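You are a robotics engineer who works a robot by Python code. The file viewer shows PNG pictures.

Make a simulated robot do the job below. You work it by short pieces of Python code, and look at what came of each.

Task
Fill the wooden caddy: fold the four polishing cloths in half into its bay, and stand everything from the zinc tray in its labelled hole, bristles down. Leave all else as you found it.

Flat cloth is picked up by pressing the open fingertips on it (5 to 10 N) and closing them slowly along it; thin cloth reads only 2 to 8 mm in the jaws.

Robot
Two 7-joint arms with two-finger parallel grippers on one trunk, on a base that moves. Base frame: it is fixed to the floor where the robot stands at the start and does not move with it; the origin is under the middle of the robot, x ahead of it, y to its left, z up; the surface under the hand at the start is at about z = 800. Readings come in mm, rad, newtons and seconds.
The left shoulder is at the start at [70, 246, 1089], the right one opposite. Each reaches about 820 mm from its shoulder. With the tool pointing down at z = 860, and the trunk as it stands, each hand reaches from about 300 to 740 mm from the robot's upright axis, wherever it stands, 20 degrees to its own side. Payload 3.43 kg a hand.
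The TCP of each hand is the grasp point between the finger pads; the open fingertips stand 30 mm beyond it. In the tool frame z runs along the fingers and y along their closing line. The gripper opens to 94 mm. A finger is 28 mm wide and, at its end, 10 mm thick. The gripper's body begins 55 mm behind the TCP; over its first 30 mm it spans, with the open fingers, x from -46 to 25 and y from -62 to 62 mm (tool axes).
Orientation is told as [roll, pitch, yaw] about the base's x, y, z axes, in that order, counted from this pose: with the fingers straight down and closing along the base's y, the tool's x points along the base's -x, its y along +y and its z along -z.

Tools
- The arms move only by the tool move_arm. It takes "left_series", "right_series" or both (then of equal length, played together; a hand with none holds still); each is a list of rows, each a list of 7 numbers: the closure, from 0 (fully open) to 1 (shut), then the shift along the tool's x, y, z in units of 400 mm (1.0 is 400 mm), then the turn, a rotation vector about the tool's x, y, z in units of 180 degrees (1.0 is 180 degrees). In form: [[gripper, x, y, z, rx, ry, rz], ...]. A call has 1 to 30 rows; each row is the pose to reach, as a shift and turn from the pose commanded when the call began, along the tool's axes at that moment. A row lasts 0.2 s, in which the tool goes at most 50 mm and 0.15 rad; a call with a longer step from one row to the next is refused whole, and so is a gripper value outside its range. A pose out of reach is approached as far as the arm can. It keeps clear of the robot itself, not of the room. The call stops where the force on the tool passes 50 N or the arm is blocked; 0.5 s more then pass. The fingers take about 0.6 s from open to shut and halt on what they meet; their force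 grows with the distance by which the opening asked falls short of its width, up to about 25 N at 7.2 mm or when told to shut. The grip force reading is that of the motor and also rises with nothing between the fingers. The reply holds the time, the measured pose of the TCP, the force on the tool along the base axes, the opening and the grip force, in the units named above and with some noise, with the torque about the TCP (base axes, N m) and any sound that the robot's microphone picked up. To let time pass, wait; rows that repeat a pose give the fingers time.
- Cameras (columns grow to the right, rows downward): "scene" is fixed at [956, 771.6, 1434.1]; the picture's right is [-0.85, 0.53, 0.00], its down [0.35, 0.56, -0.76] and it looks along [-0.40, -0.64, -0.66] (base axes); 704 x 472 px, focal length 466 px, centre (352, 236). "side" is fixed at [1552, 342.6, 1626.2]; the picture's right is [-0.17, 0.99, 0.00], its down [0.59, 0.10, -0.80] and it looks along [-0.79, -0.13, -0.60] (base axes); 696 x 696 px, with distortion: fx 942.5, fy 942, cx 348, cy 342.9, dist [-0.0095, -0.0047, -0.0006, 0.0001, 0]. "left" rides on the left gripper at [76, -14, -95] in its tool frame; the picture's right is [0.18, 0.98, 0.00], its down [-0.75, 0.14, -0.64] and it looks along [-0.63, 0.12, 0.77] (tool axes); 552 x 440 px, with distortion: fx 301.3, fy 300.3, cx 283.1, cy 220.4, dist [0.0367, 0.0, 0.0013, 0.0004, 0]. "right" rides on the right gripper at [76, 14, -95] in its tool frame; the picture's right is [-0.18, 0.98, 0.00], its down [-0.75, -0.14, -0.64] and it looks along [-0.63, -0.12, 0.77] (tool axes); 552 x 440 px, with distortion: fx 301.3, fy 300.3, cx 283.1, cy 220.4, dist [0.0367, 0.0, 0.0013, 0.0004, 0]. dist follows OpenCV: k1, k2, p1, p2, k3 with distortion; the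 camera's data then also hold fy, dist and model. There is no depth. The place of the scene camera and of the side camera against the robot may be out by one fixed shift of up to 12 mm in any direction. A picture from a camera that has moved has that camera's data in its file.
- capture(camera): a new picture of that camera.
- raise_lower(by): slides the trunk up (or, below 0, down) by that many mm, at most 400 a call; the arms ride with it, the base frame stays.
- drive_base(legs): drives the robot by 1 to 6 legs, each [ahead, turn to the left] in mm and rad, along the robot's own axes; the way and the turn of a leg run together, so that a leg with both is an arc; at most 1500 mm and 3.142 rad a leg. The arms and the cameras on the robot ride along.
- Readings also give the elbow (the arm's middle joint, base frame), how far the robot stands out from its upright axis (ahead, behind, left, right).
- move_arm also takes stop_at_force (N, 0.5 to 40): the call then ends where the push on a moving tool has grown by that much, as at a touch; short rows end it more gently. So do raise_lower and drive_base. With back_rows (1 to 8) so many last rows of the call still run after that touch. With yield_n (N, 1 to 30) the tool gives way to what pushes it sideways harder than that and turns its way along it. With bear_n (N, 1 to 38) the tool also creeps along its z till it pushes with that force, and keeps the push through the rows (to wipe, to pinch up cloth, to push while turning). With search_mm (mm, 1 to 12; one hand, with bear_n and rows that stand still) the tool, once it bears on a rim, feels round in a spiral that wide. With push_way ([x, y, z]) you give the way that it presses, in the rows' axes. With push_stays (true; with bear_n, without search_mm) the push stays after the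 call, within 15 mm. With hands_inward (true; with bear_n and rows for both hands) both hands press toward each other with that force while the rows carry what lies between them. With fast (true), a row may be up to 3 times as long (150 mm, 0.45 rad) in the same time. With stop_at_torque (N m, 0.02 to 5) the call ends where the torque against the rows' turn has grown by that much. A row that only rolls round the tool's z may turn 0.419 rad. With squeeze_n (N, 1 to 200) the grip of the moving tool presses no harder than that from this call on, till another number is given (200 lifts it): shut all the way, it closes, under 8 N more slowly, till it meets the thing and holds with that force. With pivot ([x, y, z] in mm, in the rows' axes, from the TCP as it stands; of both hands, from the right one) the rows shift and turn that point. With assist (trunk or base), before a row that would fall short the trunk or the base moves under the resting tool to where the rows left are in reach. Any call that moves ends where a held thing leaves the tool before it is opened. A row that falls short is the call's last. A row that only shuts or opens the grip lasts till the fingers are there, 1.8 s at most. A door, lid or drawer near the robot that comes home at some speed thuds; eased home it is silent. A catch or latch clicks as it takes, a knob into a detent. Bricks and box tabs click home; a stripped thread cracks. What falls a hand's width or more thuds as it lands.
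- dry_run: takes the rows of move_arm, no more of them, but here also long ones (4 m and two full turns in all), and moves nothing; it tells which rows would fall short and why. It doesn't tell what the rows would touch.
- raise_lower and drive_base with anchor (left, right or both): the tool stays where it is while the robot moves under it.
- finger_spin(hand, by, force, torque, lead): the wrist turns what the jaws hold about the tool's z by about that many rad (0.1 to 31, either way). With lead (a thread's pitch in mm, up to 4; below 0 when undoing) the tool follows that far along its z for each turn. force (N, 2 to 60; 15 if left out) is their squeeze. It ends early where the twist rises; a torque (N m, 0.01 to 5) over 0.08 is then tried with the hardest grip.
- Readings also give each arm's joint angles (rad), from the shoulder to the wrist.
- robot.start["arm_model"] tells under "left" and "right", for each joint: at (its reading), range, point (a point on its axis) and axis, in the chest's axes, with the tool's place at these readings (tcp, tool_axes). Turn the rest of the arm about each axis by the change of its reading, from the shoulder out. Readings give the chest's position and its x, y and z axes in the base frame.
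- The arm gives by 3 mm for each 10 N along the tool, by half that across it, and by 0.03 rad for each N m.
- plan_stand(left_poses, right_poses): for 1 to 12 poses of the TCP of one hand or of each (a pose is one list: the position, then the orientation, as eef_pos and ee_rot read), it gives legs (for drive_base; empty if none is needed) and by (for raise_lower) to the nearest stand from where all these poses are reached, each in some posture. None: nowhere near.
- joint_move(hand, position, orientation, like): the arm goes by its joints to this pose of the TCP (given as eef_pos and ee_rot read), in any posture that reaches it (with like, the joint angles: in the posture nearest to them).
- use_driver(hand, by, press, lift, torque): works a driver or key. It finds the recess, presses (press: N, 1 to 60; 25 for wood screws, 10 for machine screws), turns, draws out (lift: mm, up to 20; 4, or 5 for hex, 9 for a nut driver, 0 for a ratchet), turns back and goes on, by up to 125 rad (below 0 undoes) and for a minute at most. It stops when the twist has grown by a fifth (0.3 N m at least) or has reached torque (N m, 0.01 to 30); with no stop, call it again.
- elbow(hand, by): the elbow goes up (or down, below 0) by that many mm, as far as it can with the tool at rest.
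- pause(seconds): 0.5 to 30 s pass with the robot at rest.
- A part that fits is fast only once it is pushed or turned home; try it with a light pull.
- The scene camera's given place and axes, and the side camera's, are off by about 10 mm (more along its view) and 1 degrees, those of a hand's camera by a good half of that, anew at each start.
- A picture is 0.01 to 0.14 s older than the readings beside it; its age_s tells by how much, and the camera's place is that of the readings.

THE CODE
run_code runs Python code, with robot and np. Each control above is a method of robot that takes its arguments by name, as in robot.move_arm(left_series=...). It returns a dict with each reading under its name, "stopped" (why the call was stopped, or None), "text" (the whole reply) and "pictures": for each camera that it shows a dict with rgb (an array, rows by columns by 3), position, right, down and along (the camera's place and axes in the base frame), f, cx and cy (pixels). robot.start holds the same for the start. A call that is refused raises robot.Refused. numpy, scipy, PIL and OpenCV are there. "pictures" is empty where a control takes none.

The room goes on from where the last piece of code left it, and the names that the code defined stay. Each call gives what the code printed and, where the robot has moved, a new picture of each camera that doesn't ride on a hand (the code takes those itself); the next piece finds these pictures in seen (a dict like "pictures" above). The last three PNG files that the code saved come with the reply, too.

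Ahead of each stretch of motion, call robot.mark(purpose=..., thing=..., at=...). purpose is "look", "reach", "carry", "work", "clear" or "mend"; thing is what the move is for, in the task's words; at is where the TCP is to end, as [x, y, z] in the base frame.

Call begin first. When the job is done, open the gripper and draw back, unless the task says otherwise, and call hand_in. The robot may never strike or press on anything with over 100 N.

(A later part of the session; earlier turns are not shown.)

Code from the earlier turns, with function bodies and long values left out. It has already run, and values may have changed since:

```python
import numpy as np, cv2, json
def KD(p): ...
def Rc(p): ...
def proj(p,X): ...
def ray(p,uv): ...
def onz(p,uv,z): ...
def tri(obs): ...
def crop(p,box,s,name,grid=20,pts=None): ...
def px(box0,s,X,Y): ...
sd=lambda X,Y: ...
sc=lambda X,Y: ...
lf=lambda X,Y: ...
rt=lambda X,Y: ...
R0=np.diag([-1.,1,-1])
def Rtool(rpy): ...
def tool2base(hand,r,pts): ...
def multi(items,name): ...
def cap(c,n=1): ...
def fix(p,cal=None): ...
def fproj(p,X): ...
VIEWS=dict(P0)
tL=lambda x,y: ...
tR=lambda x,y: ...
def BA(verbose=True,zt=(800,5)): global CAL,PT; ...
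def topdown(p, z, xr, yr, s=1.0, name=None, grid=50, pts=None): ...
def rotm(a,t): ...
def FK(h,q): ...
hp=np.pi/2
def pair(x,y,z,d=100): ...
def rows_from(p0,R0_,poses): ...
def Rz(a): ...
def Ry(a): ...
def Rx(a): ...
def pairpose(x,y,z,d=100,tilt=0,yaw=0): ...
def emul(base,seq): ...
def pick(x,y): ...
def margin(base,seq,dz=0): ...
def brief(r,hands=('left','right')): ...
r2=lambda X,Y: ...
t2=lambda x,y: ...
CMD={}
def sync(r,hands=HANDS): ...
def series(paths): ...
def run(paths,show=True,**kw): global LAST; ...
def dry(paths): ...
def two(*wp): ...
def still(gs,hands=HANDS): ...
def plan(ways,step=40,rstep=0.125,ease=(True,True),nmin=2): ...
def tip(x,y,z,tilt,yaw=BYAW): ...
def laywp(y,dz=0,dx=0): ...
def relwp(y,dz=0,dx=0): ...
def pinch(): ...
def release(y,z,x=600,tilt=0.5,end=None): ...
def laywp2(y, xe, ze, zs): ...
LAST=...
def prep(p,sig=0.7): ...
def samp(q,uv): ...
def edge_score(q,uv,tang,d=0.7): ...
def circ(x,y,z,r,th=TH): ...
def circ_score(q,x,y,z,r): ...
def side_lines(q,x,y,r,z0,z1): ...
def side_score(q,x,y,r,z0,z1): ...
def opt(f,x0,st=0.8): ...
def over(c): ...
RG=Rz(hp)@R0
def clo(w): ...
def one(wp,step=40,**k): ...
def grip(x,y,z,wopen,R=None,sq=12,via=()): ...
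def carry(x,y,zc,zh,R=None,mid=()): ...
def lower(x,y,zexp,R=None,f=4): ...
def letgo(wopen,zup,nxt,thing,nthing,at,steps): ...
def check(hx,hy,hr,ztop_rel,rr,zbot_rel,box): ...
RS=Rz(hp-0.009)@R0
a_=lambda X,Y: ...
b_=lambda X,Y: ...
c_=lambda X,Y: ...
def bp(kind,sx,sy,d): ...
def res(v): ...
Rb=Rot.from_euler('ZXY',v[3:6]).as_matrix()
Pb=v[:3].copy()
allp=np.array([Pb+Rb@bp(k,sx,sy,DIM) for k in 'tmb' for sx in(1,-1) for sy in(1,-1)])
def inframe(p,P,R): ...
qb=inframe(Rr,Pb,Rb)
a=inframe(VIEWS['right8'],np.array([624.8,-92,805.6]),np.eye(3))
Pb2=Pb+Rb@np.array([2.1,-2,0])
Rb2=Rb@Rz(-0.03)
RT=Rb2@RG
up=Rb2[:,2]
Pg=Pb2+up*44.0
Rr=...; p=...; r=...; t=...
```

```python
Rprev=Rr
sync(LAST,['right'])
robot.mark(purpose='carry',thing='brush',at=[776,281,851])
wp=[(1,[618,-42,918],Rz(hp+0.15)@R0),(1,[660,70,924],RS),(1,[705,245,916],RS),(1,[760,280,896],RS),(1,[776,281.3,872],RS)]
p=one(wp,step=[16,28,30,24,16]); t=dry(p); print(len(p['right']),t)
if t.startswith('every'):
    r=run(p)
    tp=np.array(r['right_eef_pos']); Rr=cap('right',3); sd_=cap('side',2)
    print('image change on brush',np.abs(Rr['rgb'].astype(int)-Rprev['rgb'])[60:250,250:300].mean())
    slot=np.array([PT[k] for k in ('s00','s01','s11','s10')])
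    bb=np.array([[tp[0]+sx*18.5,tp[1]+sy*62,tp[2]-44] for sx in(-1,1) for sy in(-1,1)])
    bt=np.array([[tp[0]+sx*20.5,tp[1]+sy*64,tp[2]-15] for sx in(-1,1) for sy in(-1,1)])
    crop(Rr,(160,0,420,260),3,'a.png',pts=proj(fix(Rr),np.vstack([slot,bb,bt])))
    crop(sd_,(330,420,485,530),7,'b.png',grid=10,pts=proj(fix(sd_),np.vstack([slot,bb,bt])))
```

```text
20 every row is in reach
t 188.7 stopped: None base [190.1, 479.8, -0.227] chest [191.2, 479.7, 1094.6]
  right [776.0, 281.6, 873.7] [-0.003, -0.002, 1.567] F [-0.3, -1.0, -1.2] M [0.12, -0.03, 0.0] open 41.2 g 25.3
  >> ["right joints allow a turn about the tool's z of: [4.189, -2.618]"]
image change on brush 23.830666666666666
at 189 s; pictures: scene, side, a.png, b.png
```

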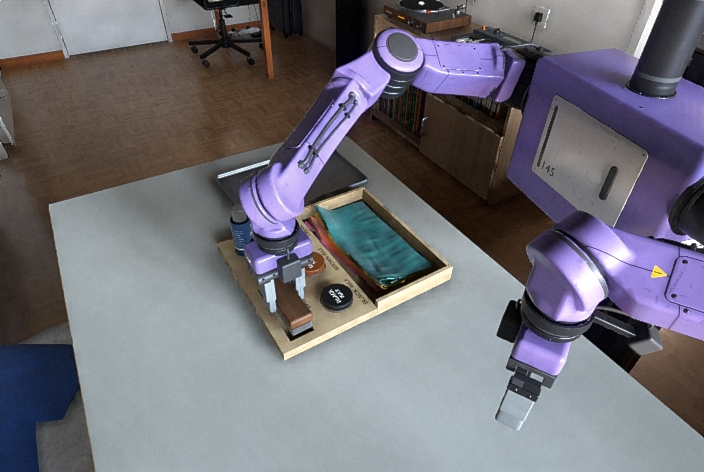

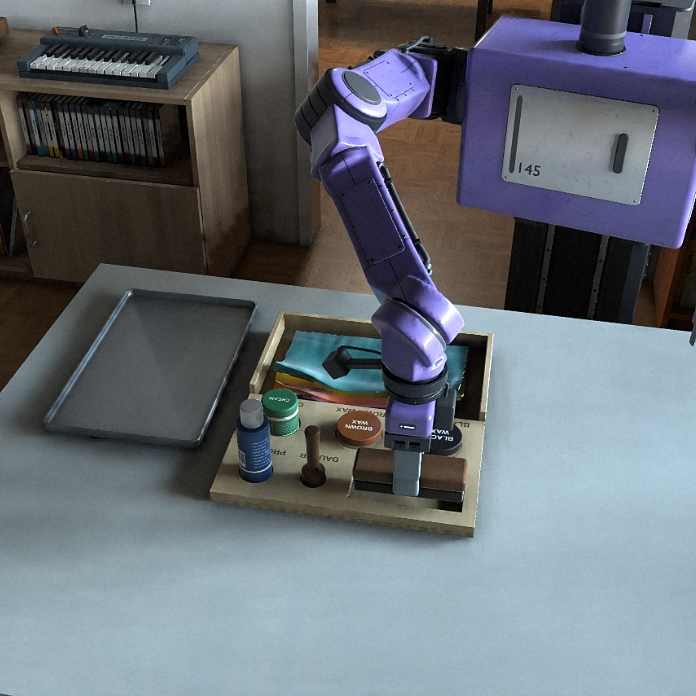

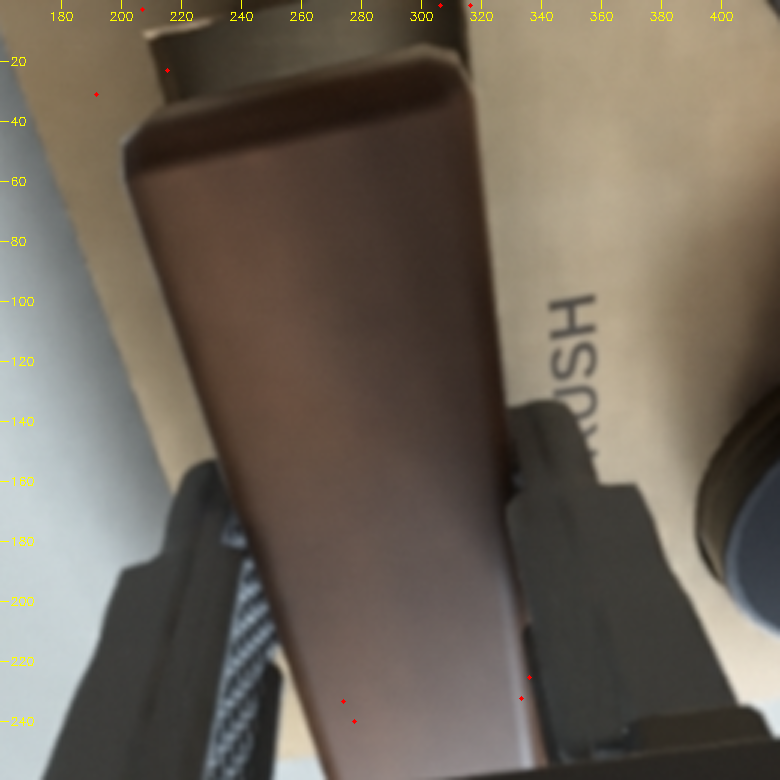

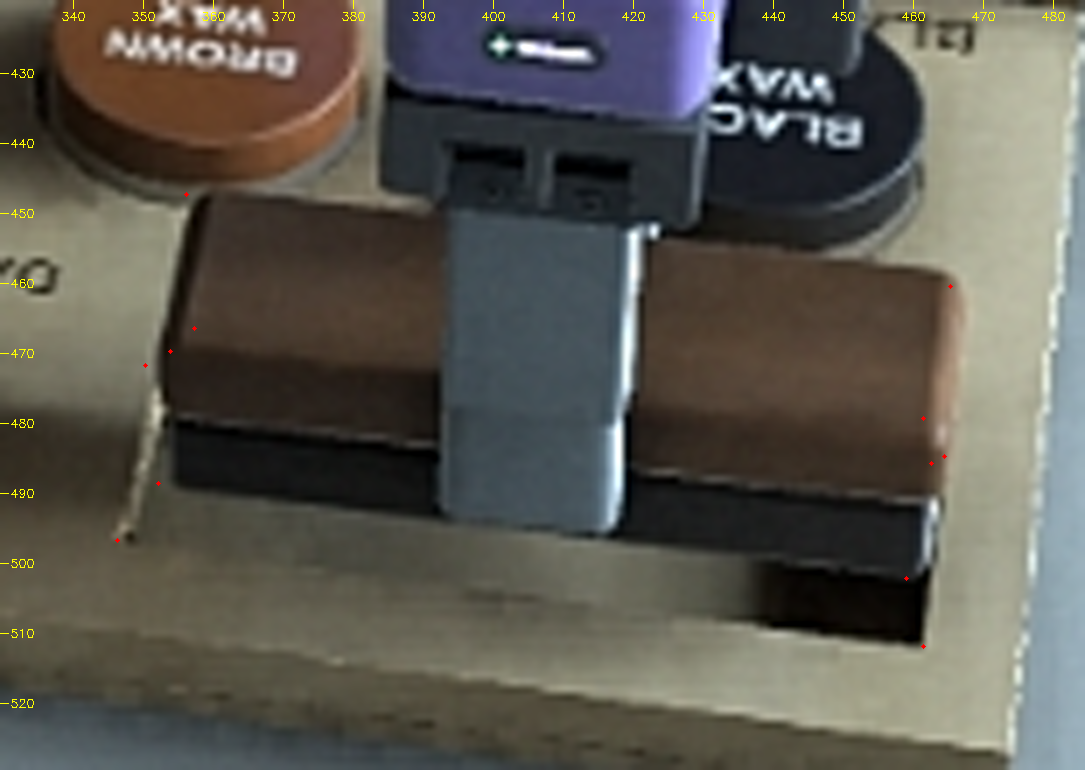

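```python
sync(LAST,['right'])
r=lower(776.0,278.2,851.5,R=RS)
sd_=cap('side',2); sc_=cap('scene',2)
multi([(sd_,(330,420,485,530),6,None),(sc_,(245,270,330,355),7,None)],'a.png')
```

```text
t 190.8 stopped: stopped in row 7 (right hand): the force on the tool changed by as much as was asked; the commanded pose now lies on the row's line, as far along as the tool got base [190.1, 479.8, -0.227] chest [191.1, 479.8, 1094.5]
  right [776.1, 278.4, 853.0] [-0.007, 0.002, 1.557] F [0.3, -0.6, -0.1] M [0.09, -0.02, -0.01] open 41.2 g 24.8
  >> ["right joints allow a turn about the tool's z of: [4.189, -2.618]", "stopped in row 7 (right hand): the force on the tool changed by as much as was asked; the commanded pose now lies on the row's line, as far along as the tool got"]
at 191 s; pictures: scene, side, a.png
```

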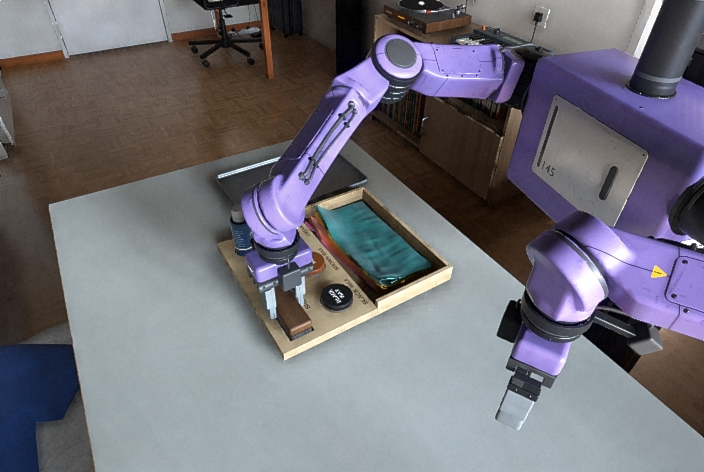

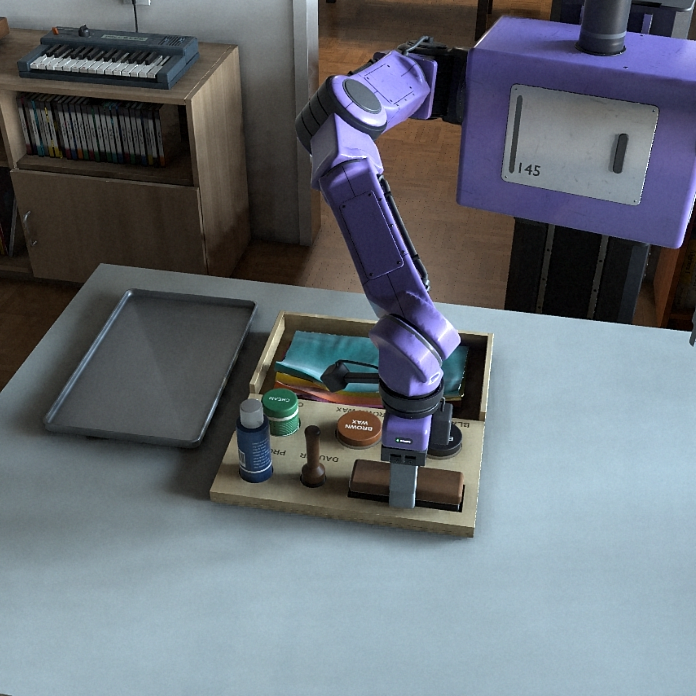

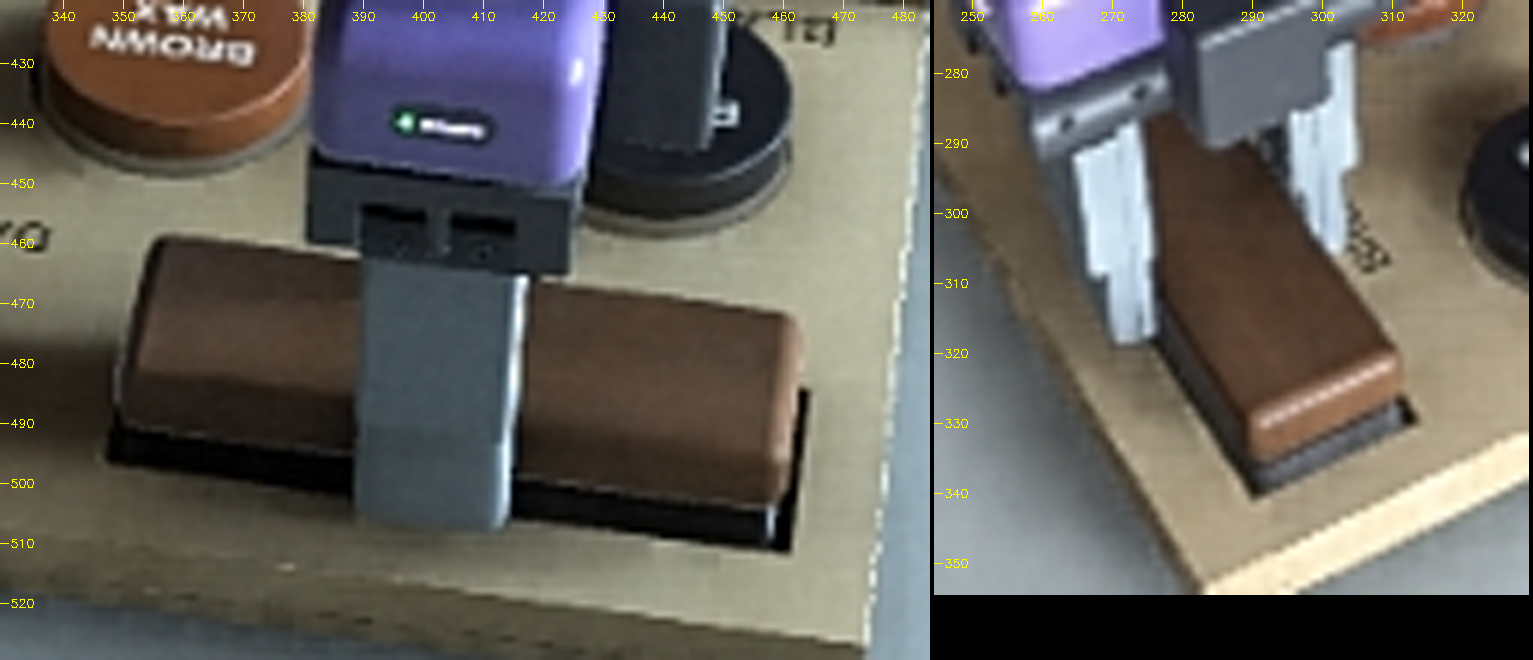

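```python
g,p0,R1=CMD['right']; c=clo(58); old=dict(CMD); CMD['right']=(c,p0,R1)
p=one([(c,[p0[0],p0[1],900],R1),(clo(75),[735,250,965],RG),(0,[600,90,1000],RG)],step=[24,36,42]); CMD.update(old)
rows=[(c,p0,R1)]+p['right']; t=dry({'right':rows}); print(t)
if t.startswith('every'):
    robot.mark(purpose='clear',thing='brush',at=[600,90,1000])
    r=run({'right':rows[:1]},show=False); r=run({'right':rows[1:]})
    sd_=cap('side',3); sc_=cap('scene',3); Rr=cap('right',3)
    crop(sd_,(200,295,505,545),4,'a.png',grid=10); crop(sc_,(205,175,465,370),5,'b.png',grid=10); crop(Rr,(0,0,552,290),2.5,'c.png')
    print(tri([(fix(sd_),(274.8,361.5)),(fix(sc_),(316.3,205.3))]))
```

```text
every row is in reach
t 194.4 stopped: None base [190.1, 479.8, -0.227] chest [191.1, 479.6, 1093.8]
  right [599.8, 89.9, 1000.2] [0.004, 0.0, 1.569] F [-0.2, 0.0, -0.5] M [0.0, -0.03, 0.0] open 93.3 g 0.0
  >> ["right joints allow a turn about the tool's z of: [4.887, -2.618]"]
(array([600.87926731,  82.6165733 , 848.70608961]), [array([-0. , -0.1]), array([-0.,  0.])])
at 194 s; pictures: scene, side, a.png, b.png, c.png
```

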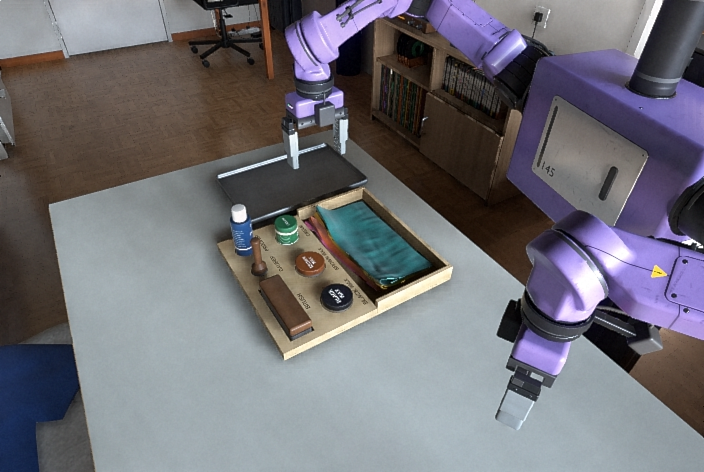

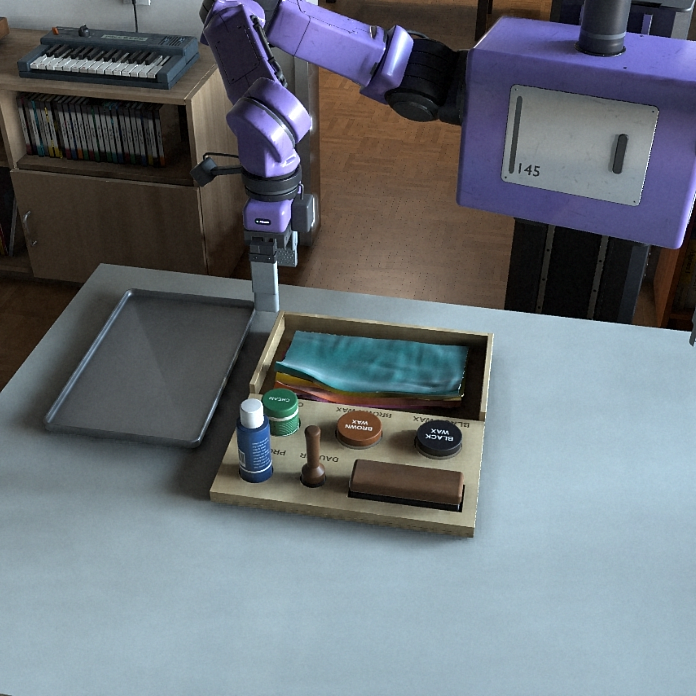

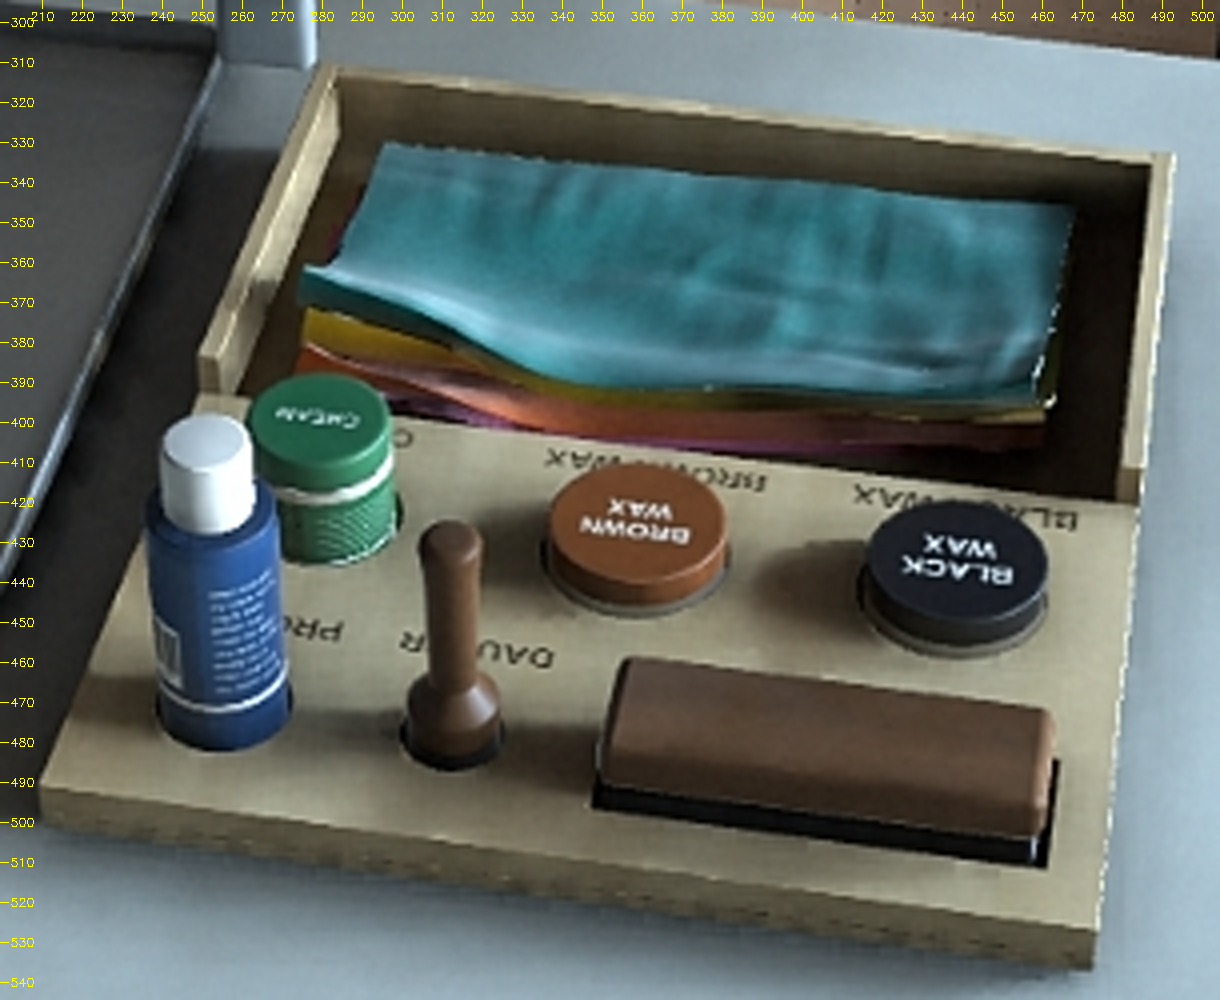

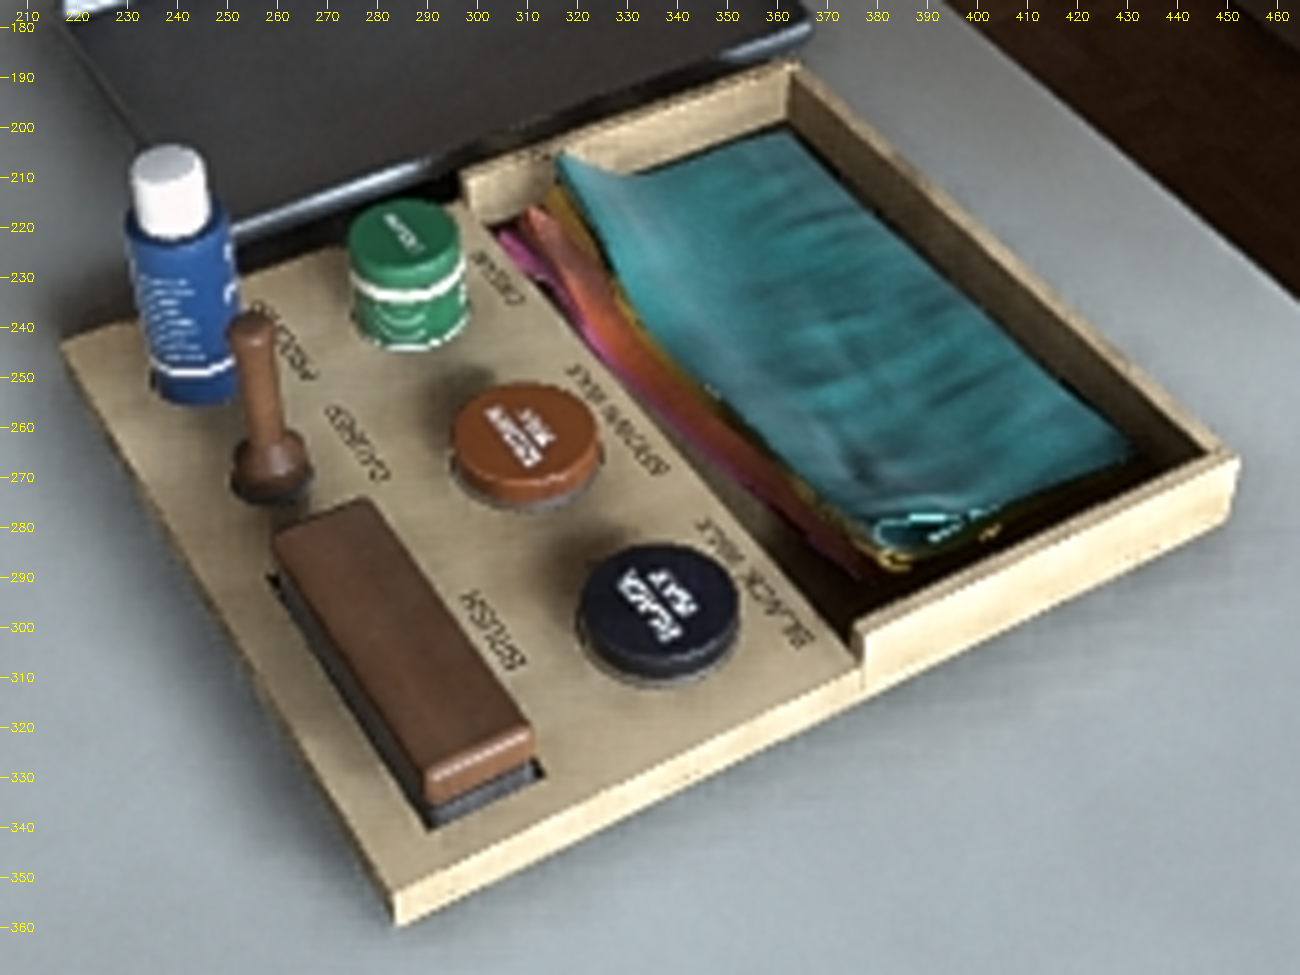

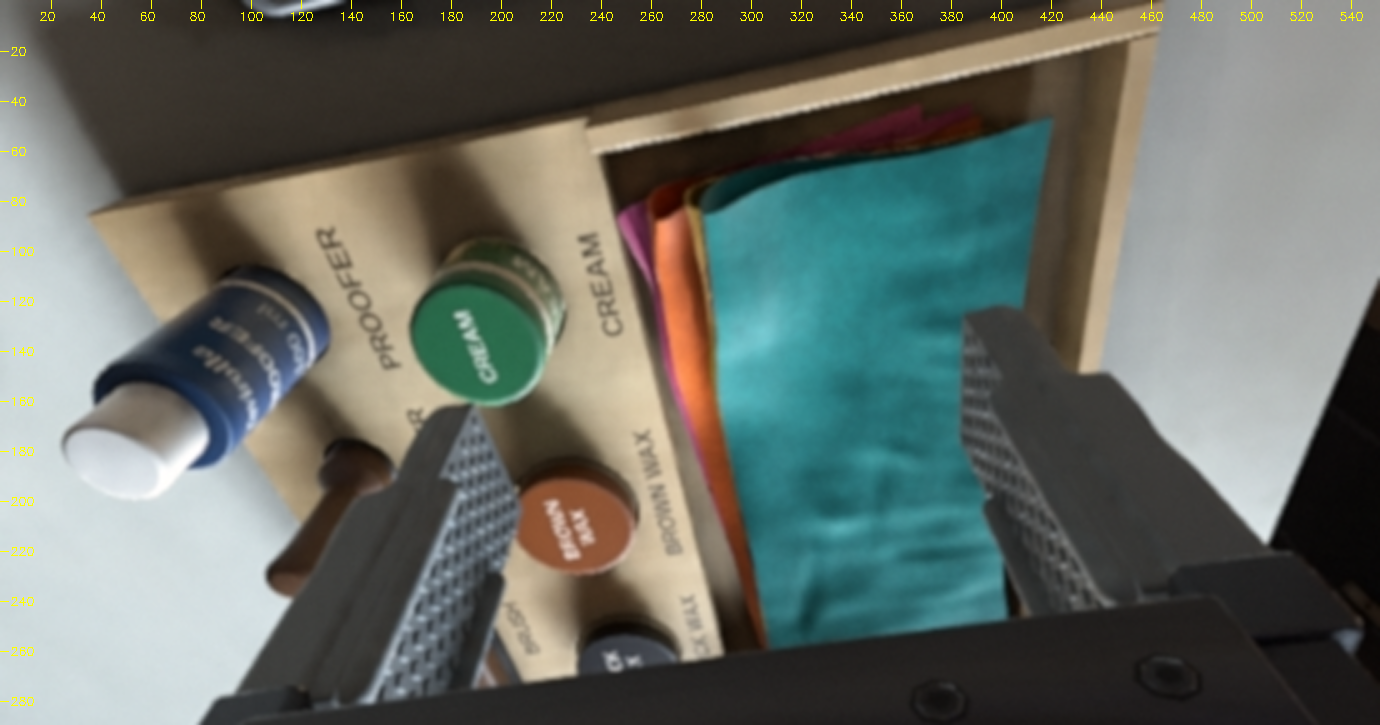

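```python
Rr=cap('right',8); q=dict(Rr); q['rgb']=((Rr['rgb']/255.)**0.65*255).astype(np.uint8)
crop(q,(235,20,440,120),7,'a.png',grid=10)
topdown(q,810,(460,650),(55,150),6,'b.png',grid=10)
sc_=cap('scene',8); q=dict(sc_); q['rgb']=((sc_['rgb']/255.)**0.55*255).astype(np.uint8)
sd_=cap('side',8); q2=dict(sd_); q2['rgb']=((sd_['rgb']/255.)**0.55*255).astype(np.uint8)
multi([(q,(365,245,450,305),10,None),(q2,(435,335,490,420),8,None)],'c.png')
```

```text
at 194 s; pictures: a.png, b.png, c.png
```

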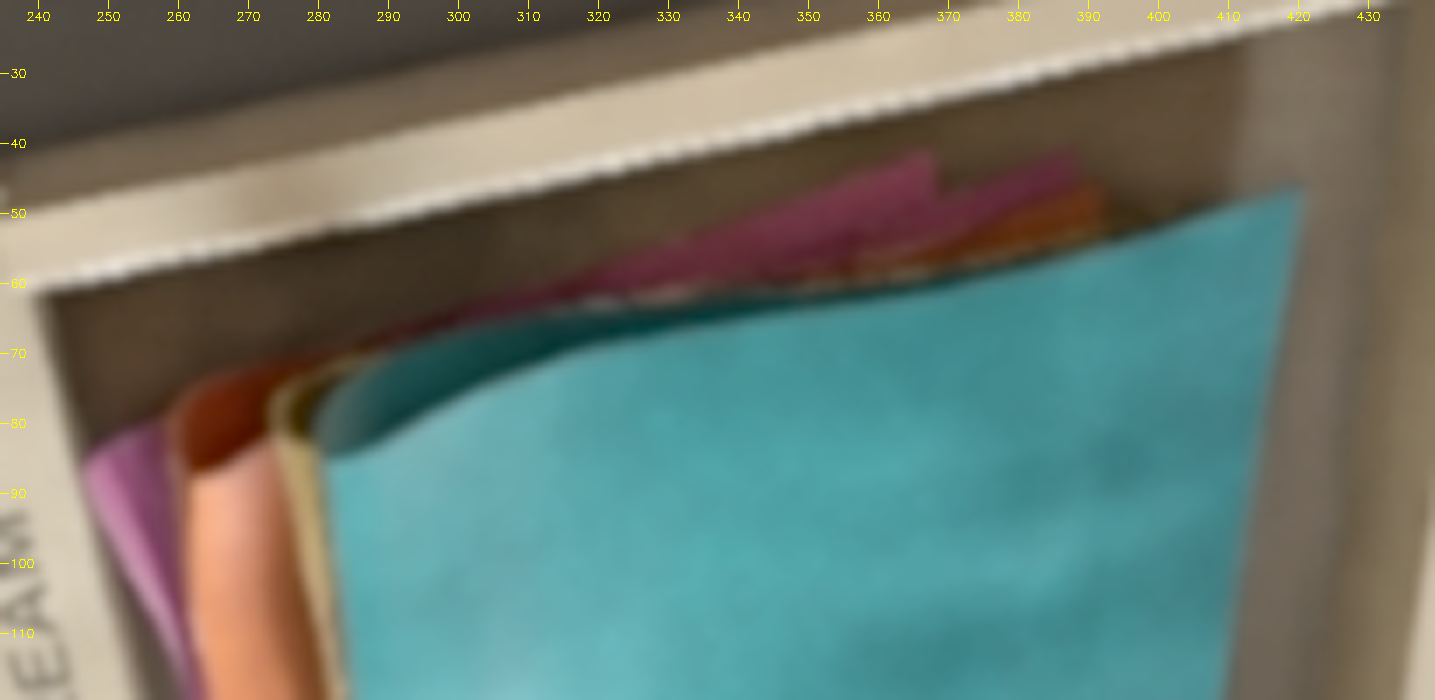

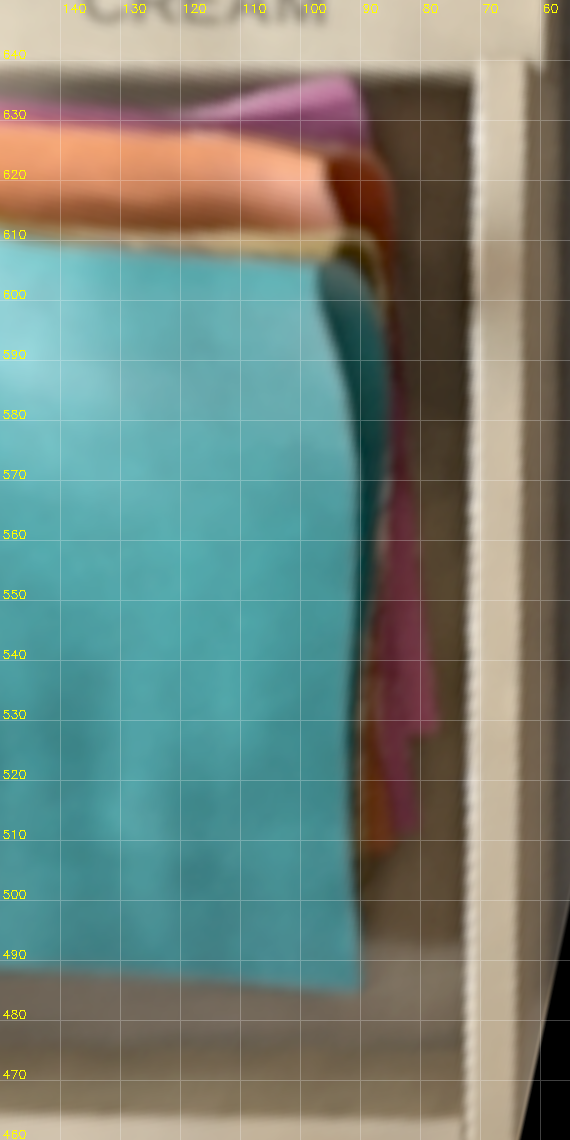

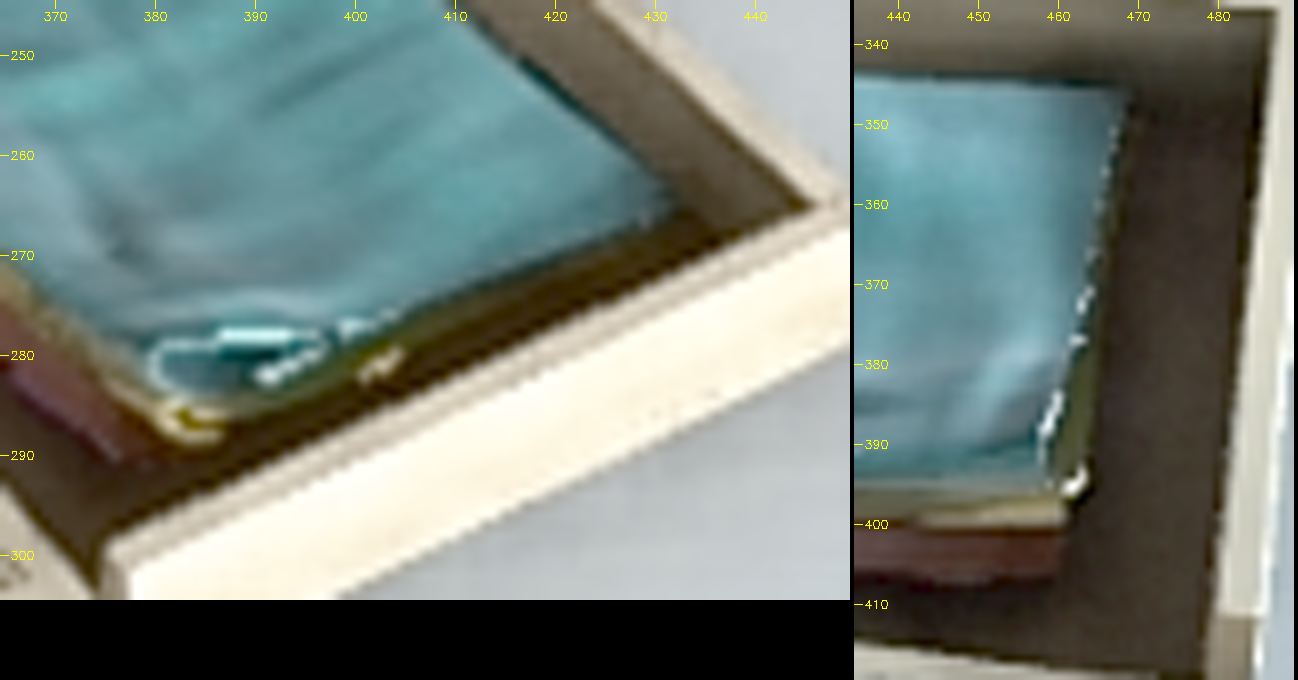

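Request:
hand_in()

```text
Handed in.
```

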